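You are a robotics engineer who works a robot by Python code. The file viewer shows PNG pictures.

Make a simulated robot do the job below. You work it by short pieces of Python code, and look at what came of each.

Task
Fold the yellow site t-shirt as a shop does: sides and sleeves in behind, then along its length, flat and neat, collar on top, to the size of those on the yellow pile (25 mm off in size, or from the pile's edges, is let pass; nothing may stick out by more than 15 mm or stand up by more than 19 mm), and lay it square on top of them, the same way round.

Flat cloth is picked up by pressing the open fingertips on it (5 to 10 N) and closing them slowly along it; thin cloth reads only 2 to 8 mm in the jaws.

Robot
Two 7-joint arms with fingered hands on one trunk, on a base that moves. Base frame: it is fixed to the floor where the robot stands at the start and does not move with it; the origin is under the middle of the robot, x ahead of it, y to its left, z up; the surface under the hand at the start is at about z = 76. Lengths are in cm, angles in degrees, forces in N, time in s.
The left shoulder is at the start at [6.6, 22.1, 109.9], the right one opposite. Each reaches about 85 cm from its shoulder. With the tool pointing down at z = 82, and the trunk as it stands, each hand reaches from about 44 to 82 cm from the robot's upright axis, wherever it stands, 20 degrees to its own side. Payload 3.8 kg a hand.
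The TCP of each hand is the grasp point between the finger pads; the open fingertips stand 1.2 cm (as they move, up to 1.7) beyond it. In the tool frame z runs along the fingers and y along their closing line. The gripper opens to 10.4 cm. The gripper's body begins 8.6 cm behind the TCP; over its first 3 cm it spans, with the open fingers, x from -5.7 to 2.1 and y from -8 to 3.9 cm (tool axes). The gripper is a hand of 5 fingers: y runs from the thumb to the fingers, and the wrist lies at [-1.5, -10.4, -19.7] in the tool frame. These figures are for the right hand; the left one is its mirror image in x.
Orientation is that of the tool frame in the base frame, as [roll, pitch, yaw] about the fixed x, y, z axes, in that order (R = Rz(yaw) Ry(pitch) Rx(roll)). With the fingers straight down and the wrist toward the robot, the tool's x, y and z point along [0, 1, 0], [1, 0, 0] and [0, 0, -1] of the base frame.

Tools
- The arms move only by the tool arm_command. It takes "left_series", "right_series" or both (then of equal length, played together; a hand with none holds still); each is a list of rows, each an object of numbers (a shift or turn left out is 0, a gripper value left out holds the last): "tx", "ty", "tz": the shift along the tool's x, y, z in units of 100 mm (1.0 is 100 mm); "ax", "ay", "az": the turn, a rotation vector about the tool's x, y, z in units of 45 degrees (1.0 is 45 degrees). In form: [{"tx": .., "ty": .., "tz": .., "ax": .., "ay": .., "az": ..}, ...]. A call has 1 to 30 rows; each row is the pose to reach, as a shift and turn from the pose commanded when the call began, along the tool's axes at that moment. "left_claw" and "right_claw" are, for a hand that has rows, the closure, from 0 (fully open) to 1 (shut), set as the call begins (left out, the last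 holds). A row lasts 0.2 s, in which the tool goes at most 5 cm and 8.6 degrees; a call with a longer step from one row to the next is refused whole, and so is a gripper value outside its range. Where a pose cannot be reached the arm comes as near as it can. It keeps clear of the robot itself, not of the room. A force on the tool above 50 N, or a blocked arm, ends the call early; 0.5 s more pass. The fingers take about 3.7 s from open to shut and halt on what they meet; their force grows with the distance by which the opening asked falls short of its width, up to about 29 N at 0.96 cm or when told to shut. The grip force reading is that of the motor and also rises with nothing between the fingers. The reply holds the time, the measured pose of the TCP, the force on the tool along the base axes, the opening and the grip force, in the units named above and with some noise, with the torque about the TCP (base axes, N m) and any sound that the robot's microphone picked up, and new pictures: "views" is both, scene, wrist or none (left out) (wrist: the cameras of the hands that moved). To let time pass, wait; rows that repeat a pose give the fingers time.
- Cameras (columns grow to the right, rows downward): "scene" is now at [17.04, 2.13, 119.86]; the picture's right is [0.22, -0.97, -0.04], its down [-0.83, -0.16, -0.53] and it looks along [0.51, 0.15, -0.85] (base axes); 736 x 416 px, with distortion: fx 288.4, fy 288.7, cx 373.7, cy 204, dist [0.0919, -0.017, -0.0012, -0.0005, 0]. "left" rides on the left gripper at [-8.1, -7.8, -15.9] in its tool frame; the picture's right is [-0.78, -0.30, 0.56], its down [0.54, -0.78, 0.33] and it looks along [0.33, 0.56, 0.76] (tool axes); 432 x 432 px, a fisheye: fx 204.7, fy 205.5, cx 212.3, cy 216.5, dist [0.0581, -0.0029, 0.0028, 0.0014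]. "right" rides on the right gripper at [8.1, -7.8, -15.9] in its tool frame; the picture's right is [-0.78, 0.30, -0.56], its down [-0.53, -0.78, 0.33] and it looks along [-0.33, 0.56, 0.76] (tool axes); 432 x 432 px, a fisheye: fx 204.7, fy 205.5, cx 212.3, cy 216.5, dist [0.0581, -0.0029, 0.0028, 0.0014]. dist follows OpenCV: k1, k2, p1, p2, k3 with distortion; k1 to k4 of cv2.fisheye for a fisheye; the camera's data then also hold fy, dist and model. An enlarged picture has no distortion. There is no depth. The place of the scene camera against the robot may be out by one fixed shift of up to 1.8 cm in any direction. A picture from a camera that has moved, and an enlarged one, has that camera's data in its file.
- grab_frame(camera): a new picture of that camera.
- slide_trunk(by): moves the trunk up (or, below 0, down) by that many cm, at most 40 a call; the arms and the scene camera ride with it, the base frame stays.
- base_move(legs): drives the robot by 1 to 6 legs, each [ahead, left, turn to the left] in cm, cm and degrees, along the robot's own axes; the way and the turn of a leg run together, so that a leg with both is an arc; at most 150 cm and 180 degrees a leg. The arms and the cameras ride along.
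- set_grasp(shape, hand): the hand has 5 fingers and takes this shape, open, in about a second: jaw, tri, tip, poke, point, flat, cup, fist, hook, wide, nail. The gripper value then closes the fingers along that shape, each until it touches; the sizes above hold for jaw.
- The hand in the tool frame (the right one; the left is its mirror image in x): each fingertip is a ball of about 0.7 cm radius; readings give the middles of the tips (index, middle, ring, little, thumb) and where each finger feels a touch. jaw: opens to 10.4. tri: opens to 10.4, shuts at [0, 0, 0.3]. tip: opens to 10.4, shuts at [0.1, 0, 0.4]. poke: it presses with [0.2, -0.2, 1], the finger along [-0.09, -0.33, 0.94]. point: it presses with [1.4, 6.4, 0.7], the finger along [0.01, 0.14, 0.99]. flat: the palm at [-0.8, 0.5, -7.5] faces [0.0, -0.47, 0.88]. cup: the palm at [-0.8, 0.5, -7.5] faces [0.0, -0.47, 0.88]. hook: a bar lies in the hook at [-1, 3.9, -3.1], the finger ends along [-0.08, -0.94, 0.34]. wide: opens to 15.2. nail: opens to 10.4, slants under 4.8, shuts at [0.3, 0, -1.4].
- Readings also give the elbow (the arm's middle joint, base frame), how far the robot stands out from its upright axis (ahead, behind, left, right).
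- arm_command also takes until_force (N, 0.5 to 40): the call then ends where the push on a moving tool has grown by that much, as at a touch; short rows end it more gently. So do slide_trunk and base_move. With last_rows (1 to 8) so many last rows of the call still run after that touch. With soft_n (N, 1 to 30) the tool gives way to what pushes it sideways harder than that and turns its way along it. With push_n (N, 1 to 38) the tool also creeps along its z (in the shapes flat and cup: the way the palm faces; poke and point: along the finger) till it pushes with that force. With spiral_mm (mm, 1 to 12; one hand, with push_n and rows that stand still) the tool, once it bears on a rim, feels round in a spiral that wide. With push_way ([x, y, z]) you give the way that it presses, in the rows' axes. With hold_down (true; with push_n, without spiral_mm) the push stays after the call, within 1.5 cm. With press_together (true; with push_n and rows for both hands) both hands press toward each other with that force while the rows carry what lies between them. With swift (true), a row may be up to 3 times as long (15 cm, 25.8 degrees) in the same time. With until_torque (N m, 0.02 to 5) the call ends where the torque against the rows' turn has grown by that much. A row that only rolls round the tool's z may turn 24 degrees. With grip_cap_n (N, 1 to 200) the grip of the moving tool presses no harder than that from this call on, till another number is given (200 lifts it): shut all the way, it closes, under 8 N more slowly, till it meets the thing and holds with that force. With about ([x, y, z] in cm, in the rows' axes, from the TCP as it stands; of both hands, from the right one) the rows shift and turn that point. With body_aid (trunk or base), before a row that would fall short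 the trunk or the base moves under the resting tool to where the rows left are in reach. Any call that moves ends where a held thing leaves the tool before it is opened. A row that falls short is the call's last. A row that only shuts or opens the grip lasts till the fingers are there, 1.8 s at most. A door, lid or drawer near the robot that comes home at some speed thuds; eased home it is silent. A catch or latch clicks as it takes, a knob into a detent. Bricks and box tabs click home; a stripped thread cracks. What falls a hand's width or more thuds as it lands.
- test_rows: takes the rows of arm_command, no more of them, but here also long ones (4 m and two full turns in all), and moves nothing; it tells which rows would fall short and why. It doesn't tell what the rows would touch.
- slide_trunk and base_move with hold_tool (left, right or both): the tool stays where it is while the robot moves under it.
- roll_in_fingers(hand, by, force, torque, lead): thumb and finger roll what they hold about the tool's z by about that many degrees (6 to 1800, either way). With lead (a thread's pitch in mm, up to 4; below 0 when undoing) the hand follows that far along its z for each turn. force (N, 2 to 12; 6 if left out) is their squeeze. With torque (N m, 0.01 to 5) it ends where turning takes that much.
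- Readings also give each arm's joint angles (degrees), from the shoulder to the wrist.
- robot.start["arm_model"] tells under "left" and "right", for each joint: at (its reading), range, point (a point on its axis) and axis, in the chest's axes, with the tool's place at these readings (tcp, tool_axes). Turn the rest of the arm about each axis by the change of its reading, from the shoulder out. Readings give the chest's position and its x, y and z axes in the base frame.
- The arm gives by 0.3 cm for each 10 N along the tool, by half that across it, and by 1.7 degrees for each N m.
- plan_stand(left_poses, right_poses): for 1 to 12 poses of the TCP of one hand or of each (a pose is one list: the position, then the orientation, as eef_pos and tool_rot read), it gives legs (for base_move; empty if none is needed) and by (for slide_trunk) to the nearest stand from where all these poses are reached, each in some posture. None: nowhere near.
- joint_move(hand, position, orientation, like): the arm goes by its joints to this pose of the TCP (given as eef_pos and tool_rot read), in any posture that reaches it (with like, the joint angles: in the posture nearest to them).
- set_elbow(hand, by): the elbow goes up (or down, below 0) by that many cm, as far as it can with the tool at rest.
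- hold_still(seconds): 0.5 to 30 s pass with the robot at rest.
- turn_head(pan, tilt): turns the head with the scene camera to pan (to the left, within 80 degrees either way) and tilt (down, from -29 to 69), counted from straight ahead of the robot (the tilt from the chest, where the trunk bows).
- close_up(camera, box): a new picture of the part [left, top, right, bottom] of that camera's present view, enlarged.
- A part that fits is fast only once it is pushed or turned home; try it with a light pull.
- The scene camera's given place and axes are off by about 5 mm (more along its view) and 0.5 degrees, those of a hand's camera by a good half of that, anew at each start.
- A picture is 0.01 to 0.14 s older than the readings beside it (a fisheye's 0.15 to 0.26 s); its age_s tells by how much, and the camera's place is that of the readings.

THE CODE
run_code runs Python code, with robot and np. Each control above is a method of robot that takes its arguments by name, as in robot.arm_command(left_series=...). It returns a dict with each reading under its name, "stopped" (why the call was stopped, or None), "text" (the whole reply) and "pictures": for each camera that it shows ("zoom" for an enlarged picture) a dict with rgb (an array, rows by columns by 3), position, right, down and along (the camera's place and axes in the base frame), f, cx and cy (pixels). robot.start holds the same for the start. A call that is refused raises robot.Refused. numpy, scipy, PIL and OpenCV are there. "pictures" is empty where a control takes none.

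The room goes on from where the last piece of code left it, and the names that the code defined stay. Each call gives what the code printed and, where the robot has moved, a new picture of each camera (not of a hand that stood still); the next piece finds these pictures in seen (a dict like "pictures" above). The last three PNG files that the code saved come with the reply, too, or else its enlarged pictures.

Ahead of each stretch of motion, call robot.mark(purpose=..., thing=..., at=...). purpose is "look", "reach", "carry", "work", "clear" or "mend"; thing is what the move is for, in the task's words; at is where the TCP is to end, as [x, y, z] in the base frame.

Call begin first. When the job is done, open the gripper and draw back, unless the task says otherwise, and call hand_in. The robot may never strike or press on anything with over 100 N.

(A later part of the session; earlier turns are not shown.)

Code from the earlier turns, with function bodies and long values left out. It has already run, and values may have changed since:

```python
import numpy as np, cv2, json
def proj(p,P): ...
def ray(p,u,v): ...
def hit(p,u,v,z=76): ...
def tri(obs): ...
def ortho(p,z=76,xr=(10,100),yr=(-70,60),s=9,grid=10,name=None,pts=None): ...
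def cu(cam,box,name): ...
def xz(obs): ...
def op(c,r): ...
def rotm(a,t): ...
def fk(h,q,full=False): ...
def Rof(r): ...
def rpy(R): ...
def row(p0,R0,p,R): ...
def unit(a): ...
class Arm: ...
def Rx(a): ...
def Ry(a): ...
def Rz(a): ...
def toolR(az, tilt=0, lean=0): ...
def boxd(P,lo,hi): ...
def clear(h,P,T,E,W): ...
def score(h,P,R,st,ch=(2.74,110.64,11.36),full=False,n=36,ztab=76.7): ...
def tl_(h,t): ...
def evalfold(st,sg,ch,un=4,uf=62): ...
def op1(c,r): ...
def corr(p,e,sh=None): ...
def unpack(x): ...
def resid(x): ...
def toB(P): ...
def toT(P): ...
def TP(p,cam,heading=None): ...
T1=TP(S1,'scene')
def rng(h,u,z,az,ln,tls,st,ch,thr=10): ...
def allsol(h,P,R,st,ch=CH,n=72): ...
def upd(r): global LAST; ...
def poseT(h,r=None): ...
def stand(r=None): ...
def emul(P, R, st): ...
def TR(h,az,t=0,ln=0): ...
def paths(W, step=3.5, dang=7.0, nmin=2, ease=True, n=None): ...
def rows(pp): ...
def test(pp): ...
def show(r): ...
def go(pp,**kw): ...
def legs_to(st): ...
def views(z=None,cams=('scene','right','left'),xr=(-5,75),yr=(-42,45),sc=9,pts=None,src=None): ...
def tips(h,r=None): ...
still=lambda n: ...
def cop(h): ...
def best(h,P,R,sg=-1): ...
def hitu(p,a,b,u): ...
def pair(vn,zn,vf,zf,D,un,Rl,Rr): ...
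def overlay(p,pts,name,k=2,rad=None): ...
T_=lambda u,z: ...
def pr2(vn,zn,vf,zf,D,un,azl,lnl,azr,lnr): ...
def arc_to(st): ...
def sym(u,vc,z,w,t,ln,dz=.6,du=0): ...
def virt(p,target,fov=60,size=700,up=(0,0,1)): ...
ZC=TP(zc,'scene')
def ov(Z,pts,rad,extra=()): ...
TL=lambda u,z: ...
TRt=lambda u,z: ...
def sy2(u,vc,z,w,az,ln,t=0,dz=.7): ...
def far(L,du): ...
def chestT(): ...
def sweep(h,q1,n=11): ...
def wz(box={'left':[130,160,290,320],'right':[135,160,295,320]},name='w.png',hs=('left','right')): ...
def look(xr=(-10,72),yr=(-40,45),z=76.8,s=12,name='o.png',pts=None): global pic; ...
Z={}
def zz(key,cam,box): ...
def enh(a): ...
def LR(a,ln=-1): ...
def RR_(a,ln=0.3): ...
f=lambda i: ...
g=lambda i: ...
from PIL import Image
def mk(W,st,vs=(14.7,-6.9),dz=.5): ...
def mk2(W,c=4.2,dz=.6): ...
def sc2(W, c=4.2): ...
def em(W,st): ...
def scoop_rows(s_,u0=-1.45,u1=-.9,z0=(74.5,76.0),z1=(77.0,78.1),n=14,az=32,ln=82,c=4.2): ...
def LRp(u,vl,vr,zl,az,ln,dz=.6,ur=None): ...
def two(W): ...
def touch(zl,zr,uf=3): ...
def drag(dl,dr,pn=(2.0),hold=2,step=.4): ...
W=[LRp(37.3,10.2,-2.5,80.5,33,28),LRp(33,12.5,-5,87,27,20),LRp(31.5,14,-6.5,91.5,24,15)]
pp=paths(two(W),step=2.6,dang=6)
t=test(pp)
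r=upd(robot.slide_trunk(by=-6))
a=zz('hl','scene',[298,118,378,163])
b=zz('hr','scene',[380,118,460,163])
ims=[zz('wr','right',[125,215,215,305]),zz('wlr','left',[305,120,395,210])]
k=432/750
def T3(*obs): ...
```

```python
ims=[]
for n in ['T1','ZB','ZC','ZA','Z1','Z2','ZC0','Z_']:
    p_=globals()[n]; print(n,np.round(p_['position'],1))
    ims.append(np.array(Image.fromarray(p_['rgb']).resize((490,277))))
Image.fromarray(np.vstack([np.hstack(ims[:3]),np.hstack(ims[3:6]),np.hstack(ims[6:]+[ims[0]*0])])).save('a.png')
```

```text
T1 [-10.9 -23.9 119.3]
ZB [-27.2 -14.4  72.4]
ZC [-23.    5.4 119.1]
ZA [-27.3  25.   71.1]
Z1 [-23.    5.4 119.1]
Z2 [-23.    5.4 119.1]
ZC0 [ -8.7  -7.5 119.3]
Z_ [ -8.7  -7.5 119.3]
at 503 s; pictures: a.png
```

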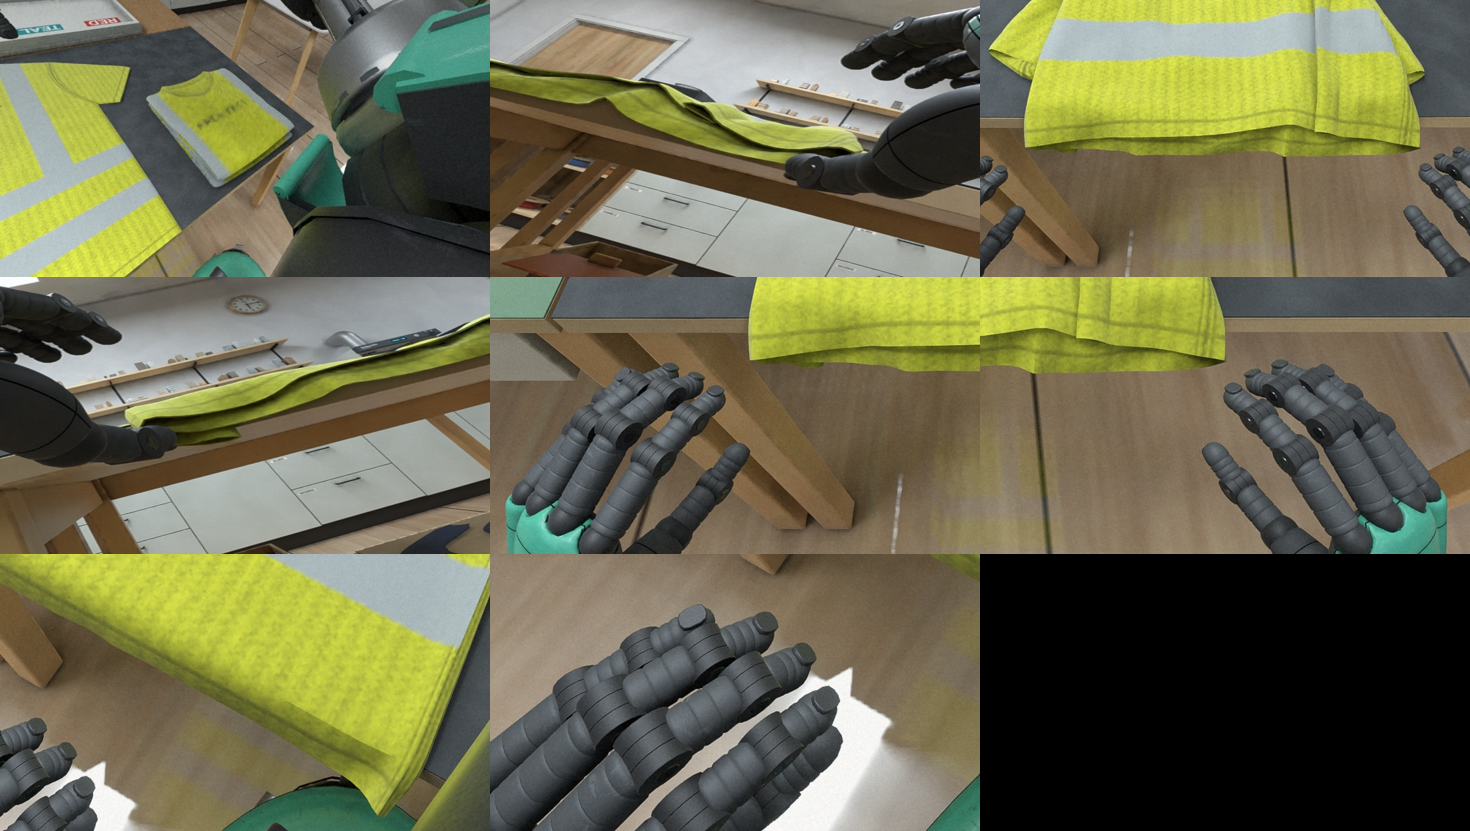

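```python
ortho(ZC,z=77.3,xr=(-8,22),yr=(-24,32),s=20,grid=2,name='a.png')
ortho(T1,z=76.8,xr=(-8,45),yr=(-70,0),s=16,grid=5,name='b.png')
```

```text
at 503 s; pictures: a.png, b.png
```

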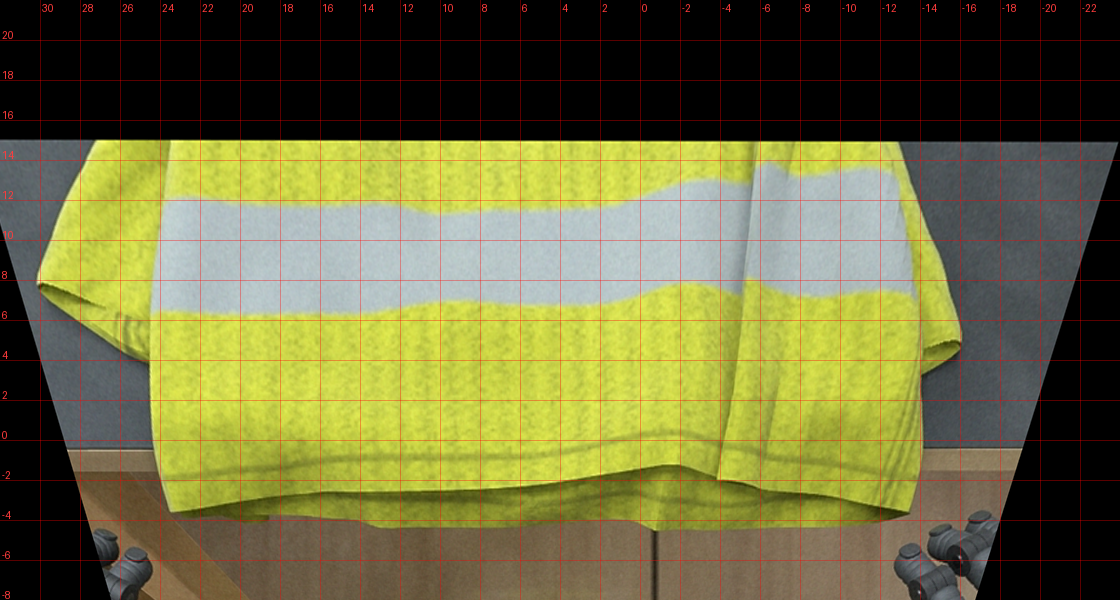

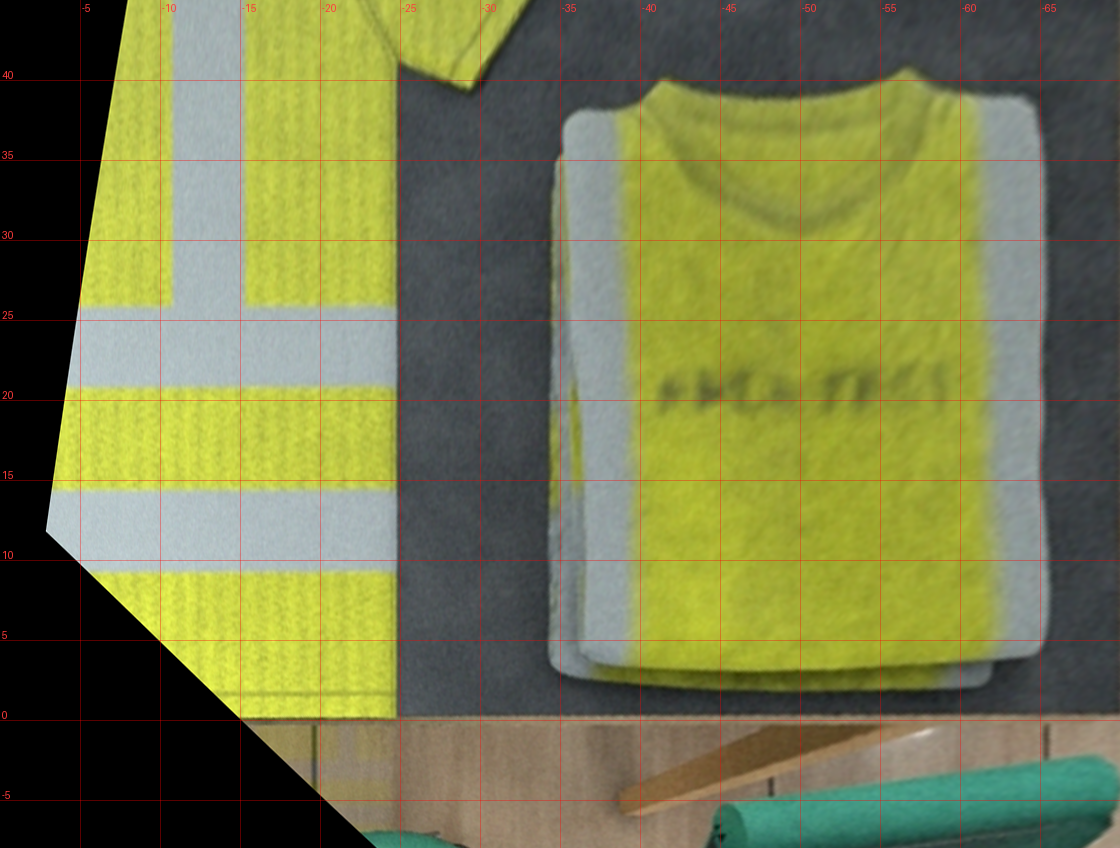

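```python
W={'left':[([54.2,11.3,82.8],LR(-22,9)),([54.7,10.8,80.6],LR(-20,6))],'right':[([50,-5.4,83],RR_(30,22)),([50,-5.0,81.0],RR_(32,27))]}
pp=paths(W,step=1.8,dang=5); t=test(pp); print(t); assert 'every row' in t
robot.mark(purpose='mend',thing='yellow site t-shirt',at=toB([54.7,10.8,78.7]).tolist())
r=go(pp,left_claw=.78,right_claw=.93)
print(tips('left').round(1),tips('right').round(1))
ims=[zz('wl','left',[175,190,295,310]),zz('wrl','right',[60,100,180,220])]
Image.fromarray(np.hstack(ims)).resize((1500,750),Image.LANCZOS).save('w.png')
ims=[zz('wr','right',[135,190,255,310]),zz('wlr','left',[290,130,410,250])]
Image.fromarray(np.hstack(ims)).resize((1500,750),Image.LANCZOS).save('w2.png')
```

```text
every row is in reach
t 504.3 stopped: None stand [-21.4   4.2   0. ] chest 104.05
  left [54.68 10.83 80.35] z-axis [ 0.1  -0.03 -0.99] F [ 0.9  0.  -0.4] gap 2.31 grip 0.0 q [ 78.  10. -39.  59.  34. -65.   8.]
  right [49.99 -4.85 80.76] z-axis [ 0.38  0.24 -0.89] F [ 0.2 -0.1  0.6] gap 0.66 grip 0.1 q [ 73.  41. -59.  89.  52. -34.  14.]
   left joints allow a turn about the tool's z of : [40.0, -70.0]
   right joints allow a turn about the tool's z of : [170.0, -10.0]
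[[56.3  9.5 80.1]
 [56.9 11.2 80.1]
 [57.4 12.8 80.5]
 [58.  14.1 81.8]
 [52.9 11.5 79.9]] [[50.6 -3.7 80.9]
 [51.6 -5.1 80.8]
 [52.4 -6.6 81.1]
 [52.8 -8.2 82.4]
 [49.3 -5.3 79.9]]
at 504 s; pictures: scene, right, left, w.png, w2.png
```

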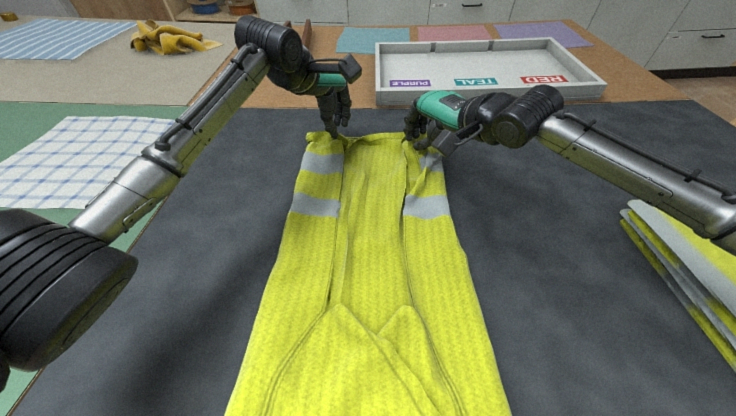

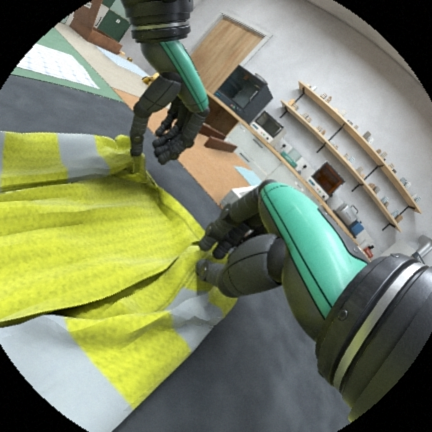

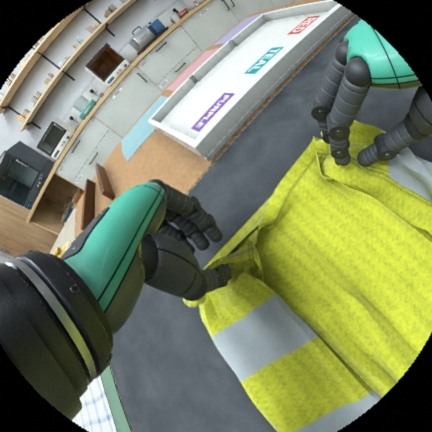

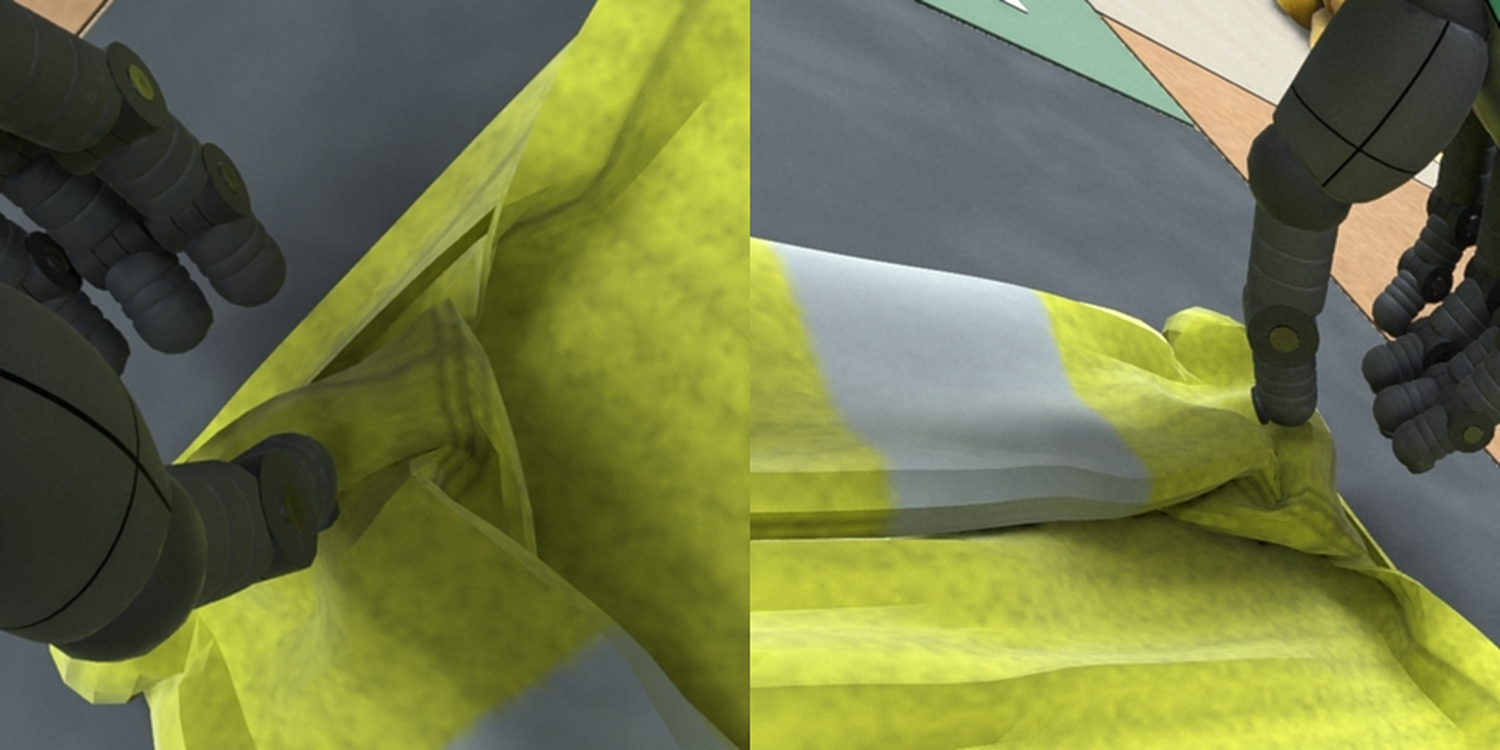

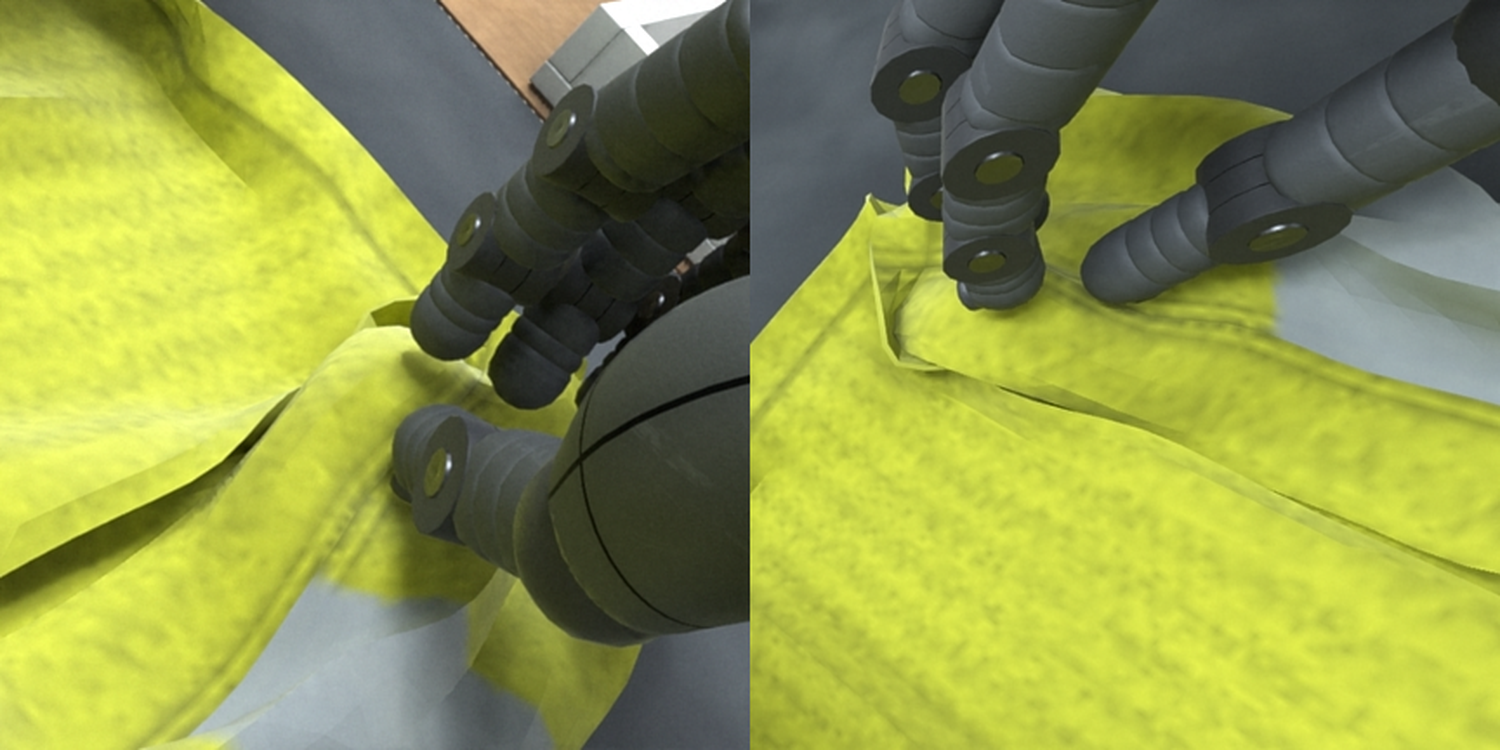

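```python
W={'left':[([54.3,10.7,79.5],LR(-20,6)),([54.4,10.7,78.6],LR(-20,6))],'right':[([50.9,-4.8,79.7],RR_(32,27)),([51.7,-4.7,78.75],RR_(32,27))]}
pp=paths(W,step=.6,dang=5); t=test(pp); assert 'every row' in t
r=go(pp,until_force=4)
pp={'left':[poseT('left')]*5}
r=go(pp,left_claw=1,grip_cap_n=5)
ims=[zz('wl','left',[175,190,295,310]),zz('wrl','right',[70,90,190,210])]
Image.fromarray(np.hstack(ims)).resize((1500,750),Image.LANCZOS).save('w.png')
ims=[zz('wr','right',[135,190,255,310]),zz('wlr','left',[280,125,400,245])]
Image.fromarray(np.hstack(ims)).resize((1500,750),Image.LANCZOS).save('w2.png')
```

```text
t 506.4 stopped: None stand [-21.4   4.2   0. ] chest 104.04
  left [54.38 10.68 78.57] z-axis [ 0.1  -0.04 -0.99] F [ 0.8  0.2 -0.6] gap 2.31 grip 0.0 q [ 76.  10. -39.  60.  33. -64.   9.]
  right [51.67 -4.72 78.77] z-axis [ 0.38  0.24 -0.89] F [-0.5 -0.7  1.3] gap 0.66 grip 0.0 q [ 73.  38. -60.  83.  54. -31.  11.]
   left joints allow a turn about the tool's z of : [40.0, -70.0]
   right joints allow a turn about the tool's z of : [150.0, -10.0]
t 508.9 stopped: None stand [-21.4   4.2   0. ] chest 104.04
  left [54.39 10.68 78.61] z-axis [ 0.1  -0.04 -0.99] F [ 0.7 -0.1 -0.2] gap 0.0 grip 4.9 q [ 76.  10. -39.  60.  33. -64.   9.]
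  right [51.68 -4.71 78.77] z-axis [ 0.38  0.24 -0.89] F [-0.3 -0.4  1.1] gap 0.77 grip 0.1 q [ 73.  38. -60.  83.  54. -31.  11.]
   left_mean force : [0.72, -0.06, -0.42]
   right_mean force : [-0.45, -0.37, 1.14]
   left joints allow a turn about the tool's z of : [40.0, -70.0]
at 509 s; pictures: scene, right, left, w.png, w2.png
```

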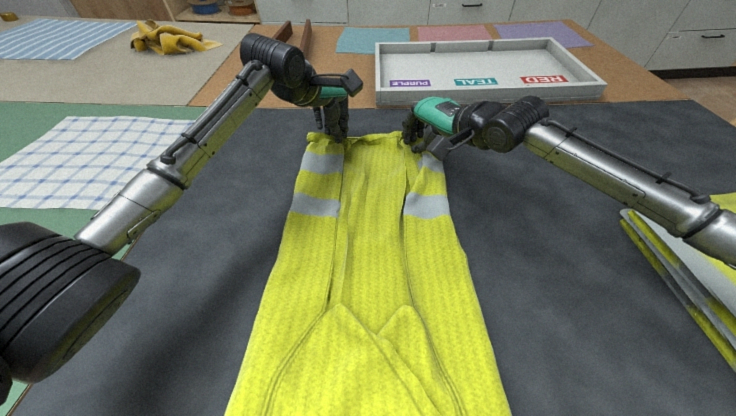

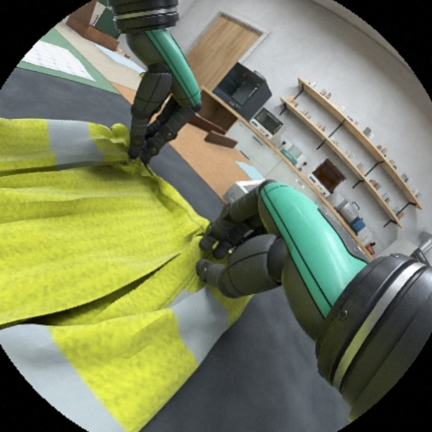

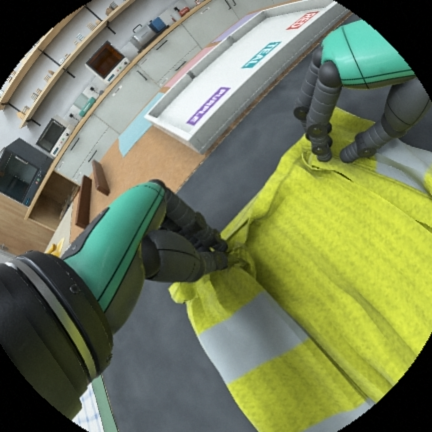

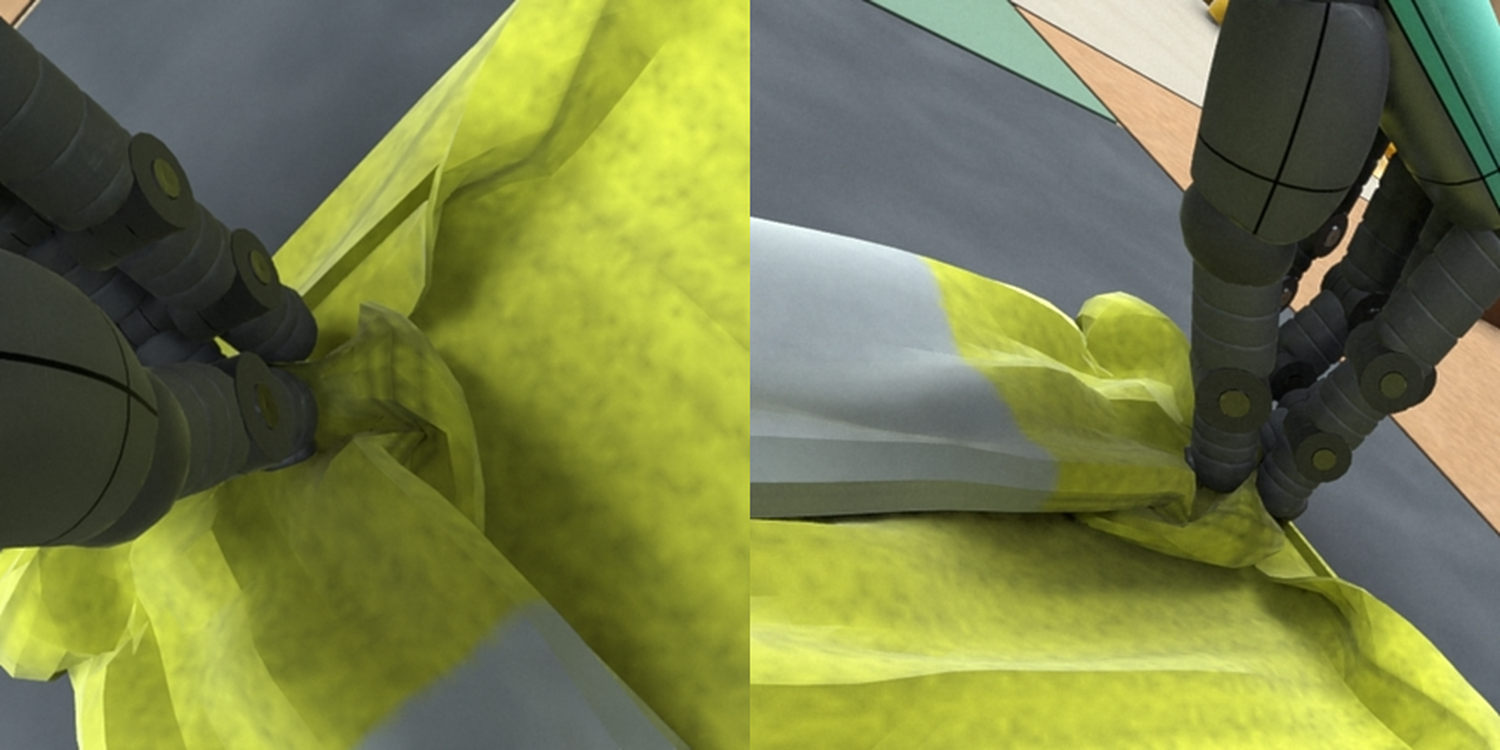

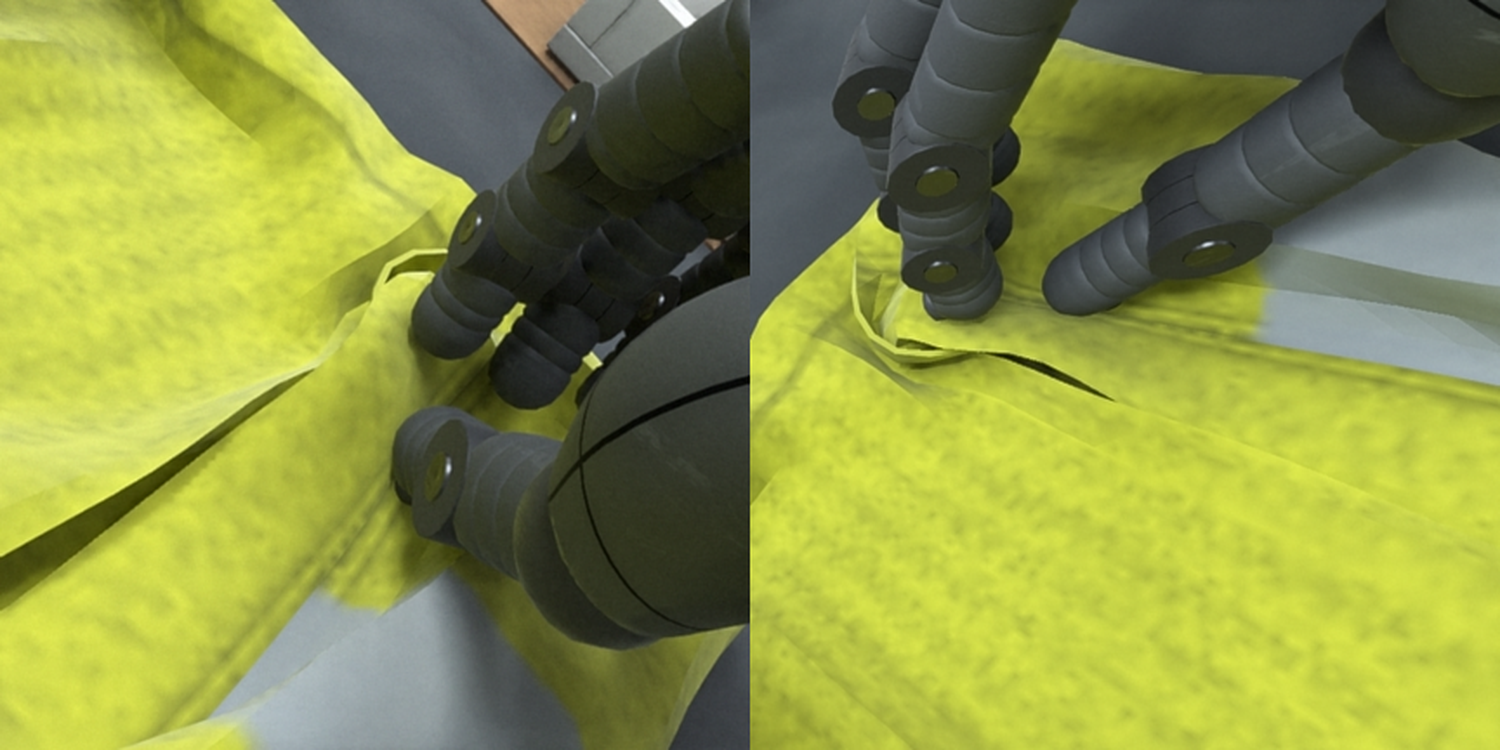

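```python
W={'left':[([56.2,10.8,78.8],LR(-20,7)),([58.0,10.9,78.1],LR(-20,8))],'right':[([52.5,-3.0,78.55],RR_(33,27)),([53.5,-1.1,78.5],RR_(34,27))]}
pp=paths(W,step=.5,dang=5); t=test(pp); print(t); assert 'every row' in t
r=go(pp)
ims=[zz('wl','left',[155,170,335,350]),zz('wrl','right',[60,80,200,220])]
Image.fromarray(np.hstack(ims)).resize((1500,750),Image.LANCZOS).save('w.png')
ims=[zz('wr','right',[105,170,285,350]),zz('wlr','left',[270,125,420,275])]
Image.fromarray(np.hstack(ims)).resize((1500,750),Image.LANCZOS).save('w2.png')
zz('a','scene',[230,100,510,258]); ortho(Z['a'],z=77.2,xr=(26,66),yr=(-16,24),s=26,grid=2,name='a.png')
```

```text
every row is in reach
t 512.3 stopped: None stand [-21.4   4.2   0. ] chest 104.05
  left [58.04 10.97 78.11] z-axis [ 0.13 -0.05 -0.99] F [-0.2  0.1 -0.2] gap 0.0 grip 4.5 q [ 82.   5. -38.  44.  35. -55.   2.]
  right [53.49 -1.14 78.61] z-axis [ 0.38  0.25 -0.89] F [-0.8 -1.6  3. ] gap 0.53 grip 0.1 q [ 76.  30. -61.  75.  56. -30.   6.]
   left joints allow a turn about the tool's z of : [20.0, -50.0]
   right joints allow a turn about the tool's z of : [130.0, 0.0]
at 512 s; pictures: scene, right, left, w.png, w2.png, a.png
```

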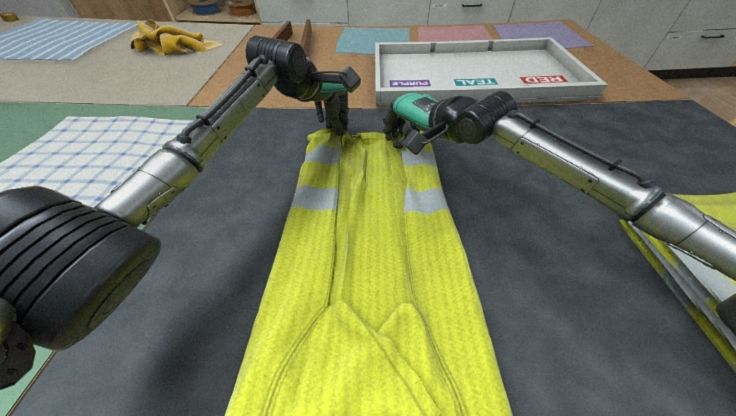

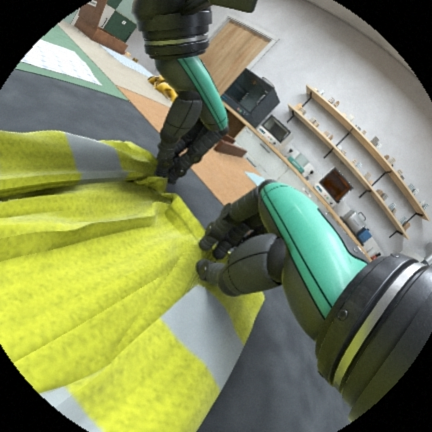

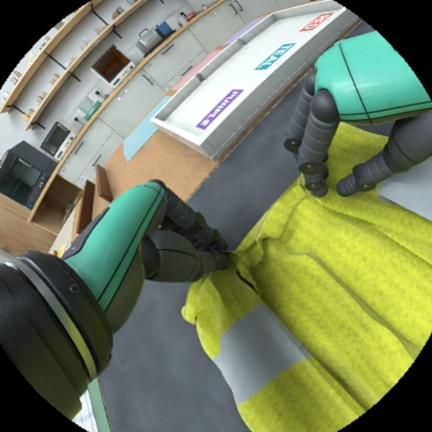

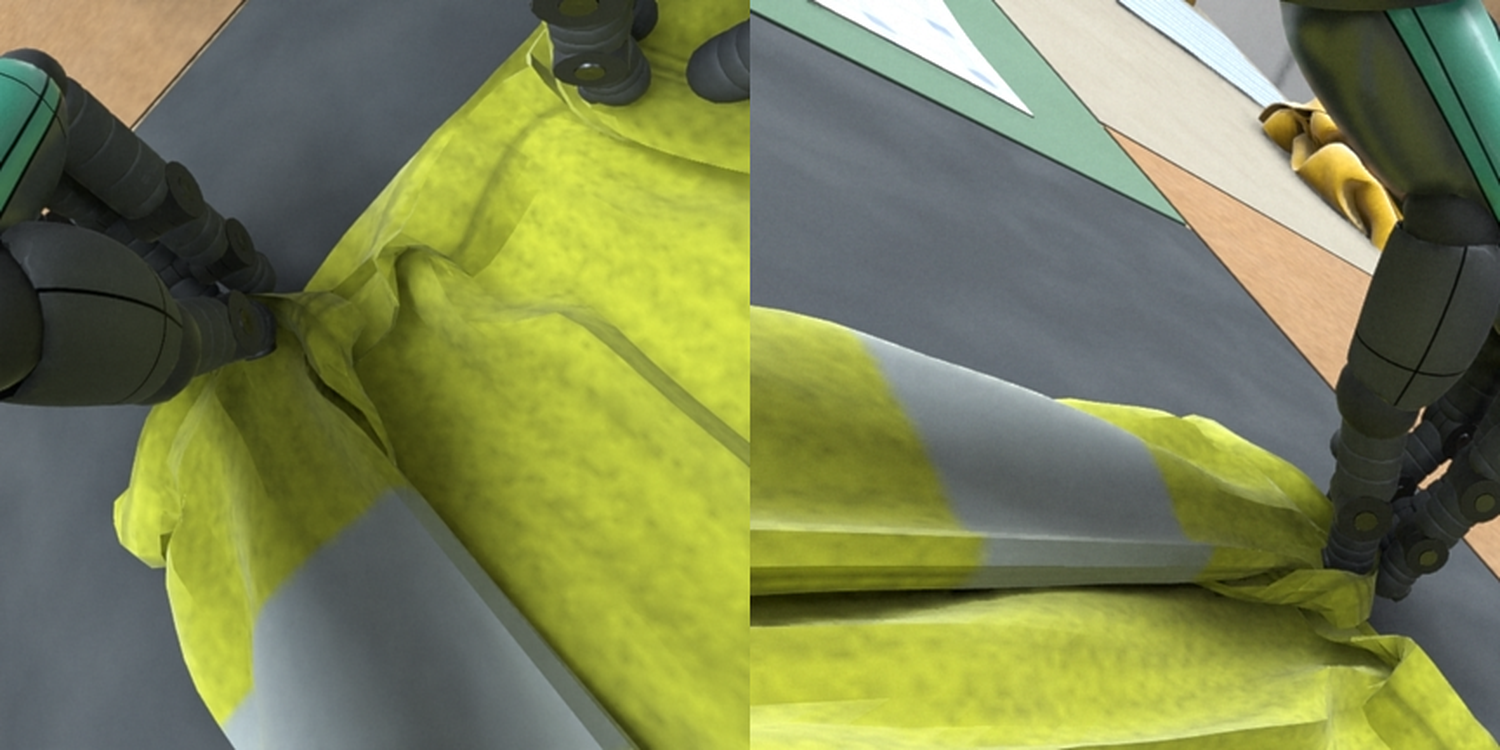

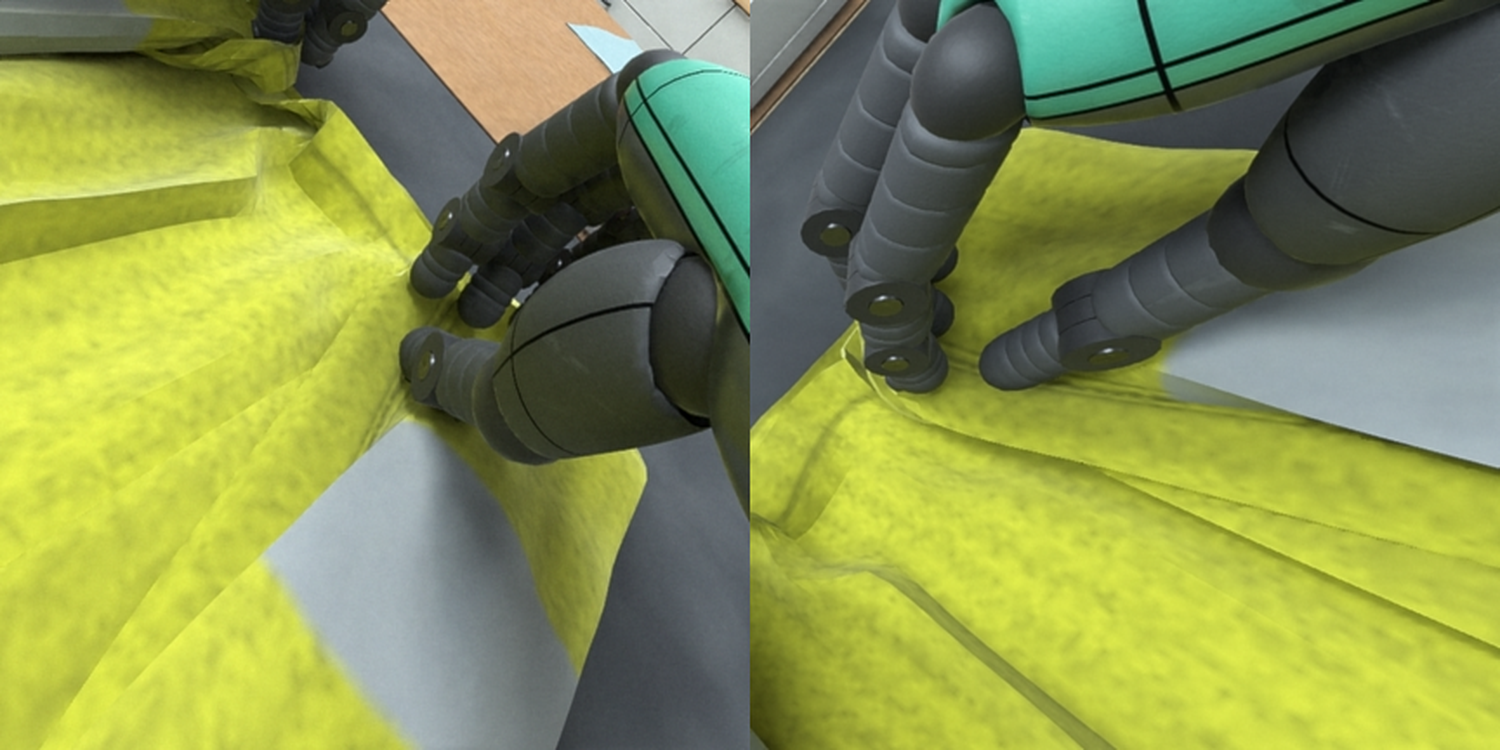

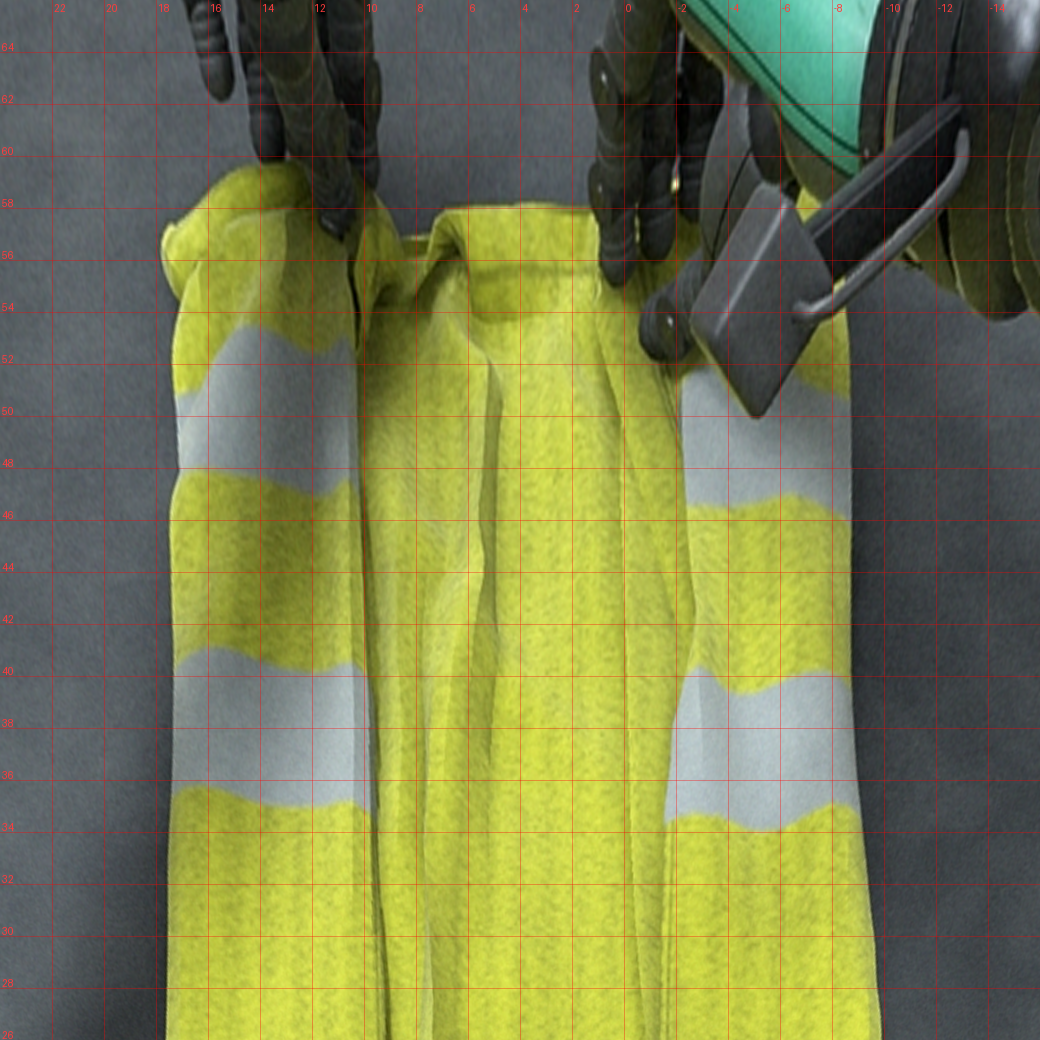

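```python
W={'left':[([58.0,10.9,78.3],LR(-20,8)),([57.8,11.3,81],LR(-18,6)),([56,13.3,83],LR(-12,0))],'right':[([53.5,-1.1,79.6],RR_(34,27)),([54.5,-2.5,82],RR_(28,16)),([56,-4.8,83.6],RR_(14,0))]}
pp=paths(W,step=1.0,dang=4); pp={'left':[poseT('left')]*3+pp['left'],'right':[poseT('right')]*3+pp['right']}; t=test(pp); print(t); assert 'every row' in t
robot.mark(purpose='mend',thing='yellow site t-shirt',at=toB([56,4.2,83]).tolist())
r=go(pp,left_claw=.6,right_claw=.6)
ims=[zz('wl','left',[175,190,325,340]),zz('wrl','right',[50,110,170,230])]
Image.fromarray(np.hstack(ims)).resize((1500,750),Image.LANCZOS).save('w.png')
ims=[zz('wr','right',[105,190,255,340]),zz('wlr','left',[270,110,390,230])]
Image.fromarray(np.hstack(ims)).resize((1500,750),Image.LANCZOS).save('w2.png')
zz('a','scene',[270,100,490,224]); ortho(Z['a'],z=77.2,xr=(34,66),yr=(-14,22),s=32,grid=2,name='a.png')
```

```text
every row is in reach
t 517.6 stopped: None stand [-21.4   4.2   0. ] chest 104.04
  left [55.99 13.19 82.97] z-axis [ 0. -0. -1.] F [ 1.  -0.1 -0.5] gap 3.94 grip 0.1 q [ 86.   6. -38.  48.  32. -71.  11.]
  right [56.13 -4.76 83.5 ] z-axis [ 0.  0. -1.] F [ 0.  -0.1  0.3] gap 4.22 grip 0.2 q [ 96.  14. -63.  48.  55. -64.  16.]
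   left joints allow a turn about the tool's z of : [30.0, -50.0]
   right joints allow a turn about the tool's z of : [50.0, -30.0]
at 518 s; pictures: scene, right, left, w.png, w2.png, a.png
```

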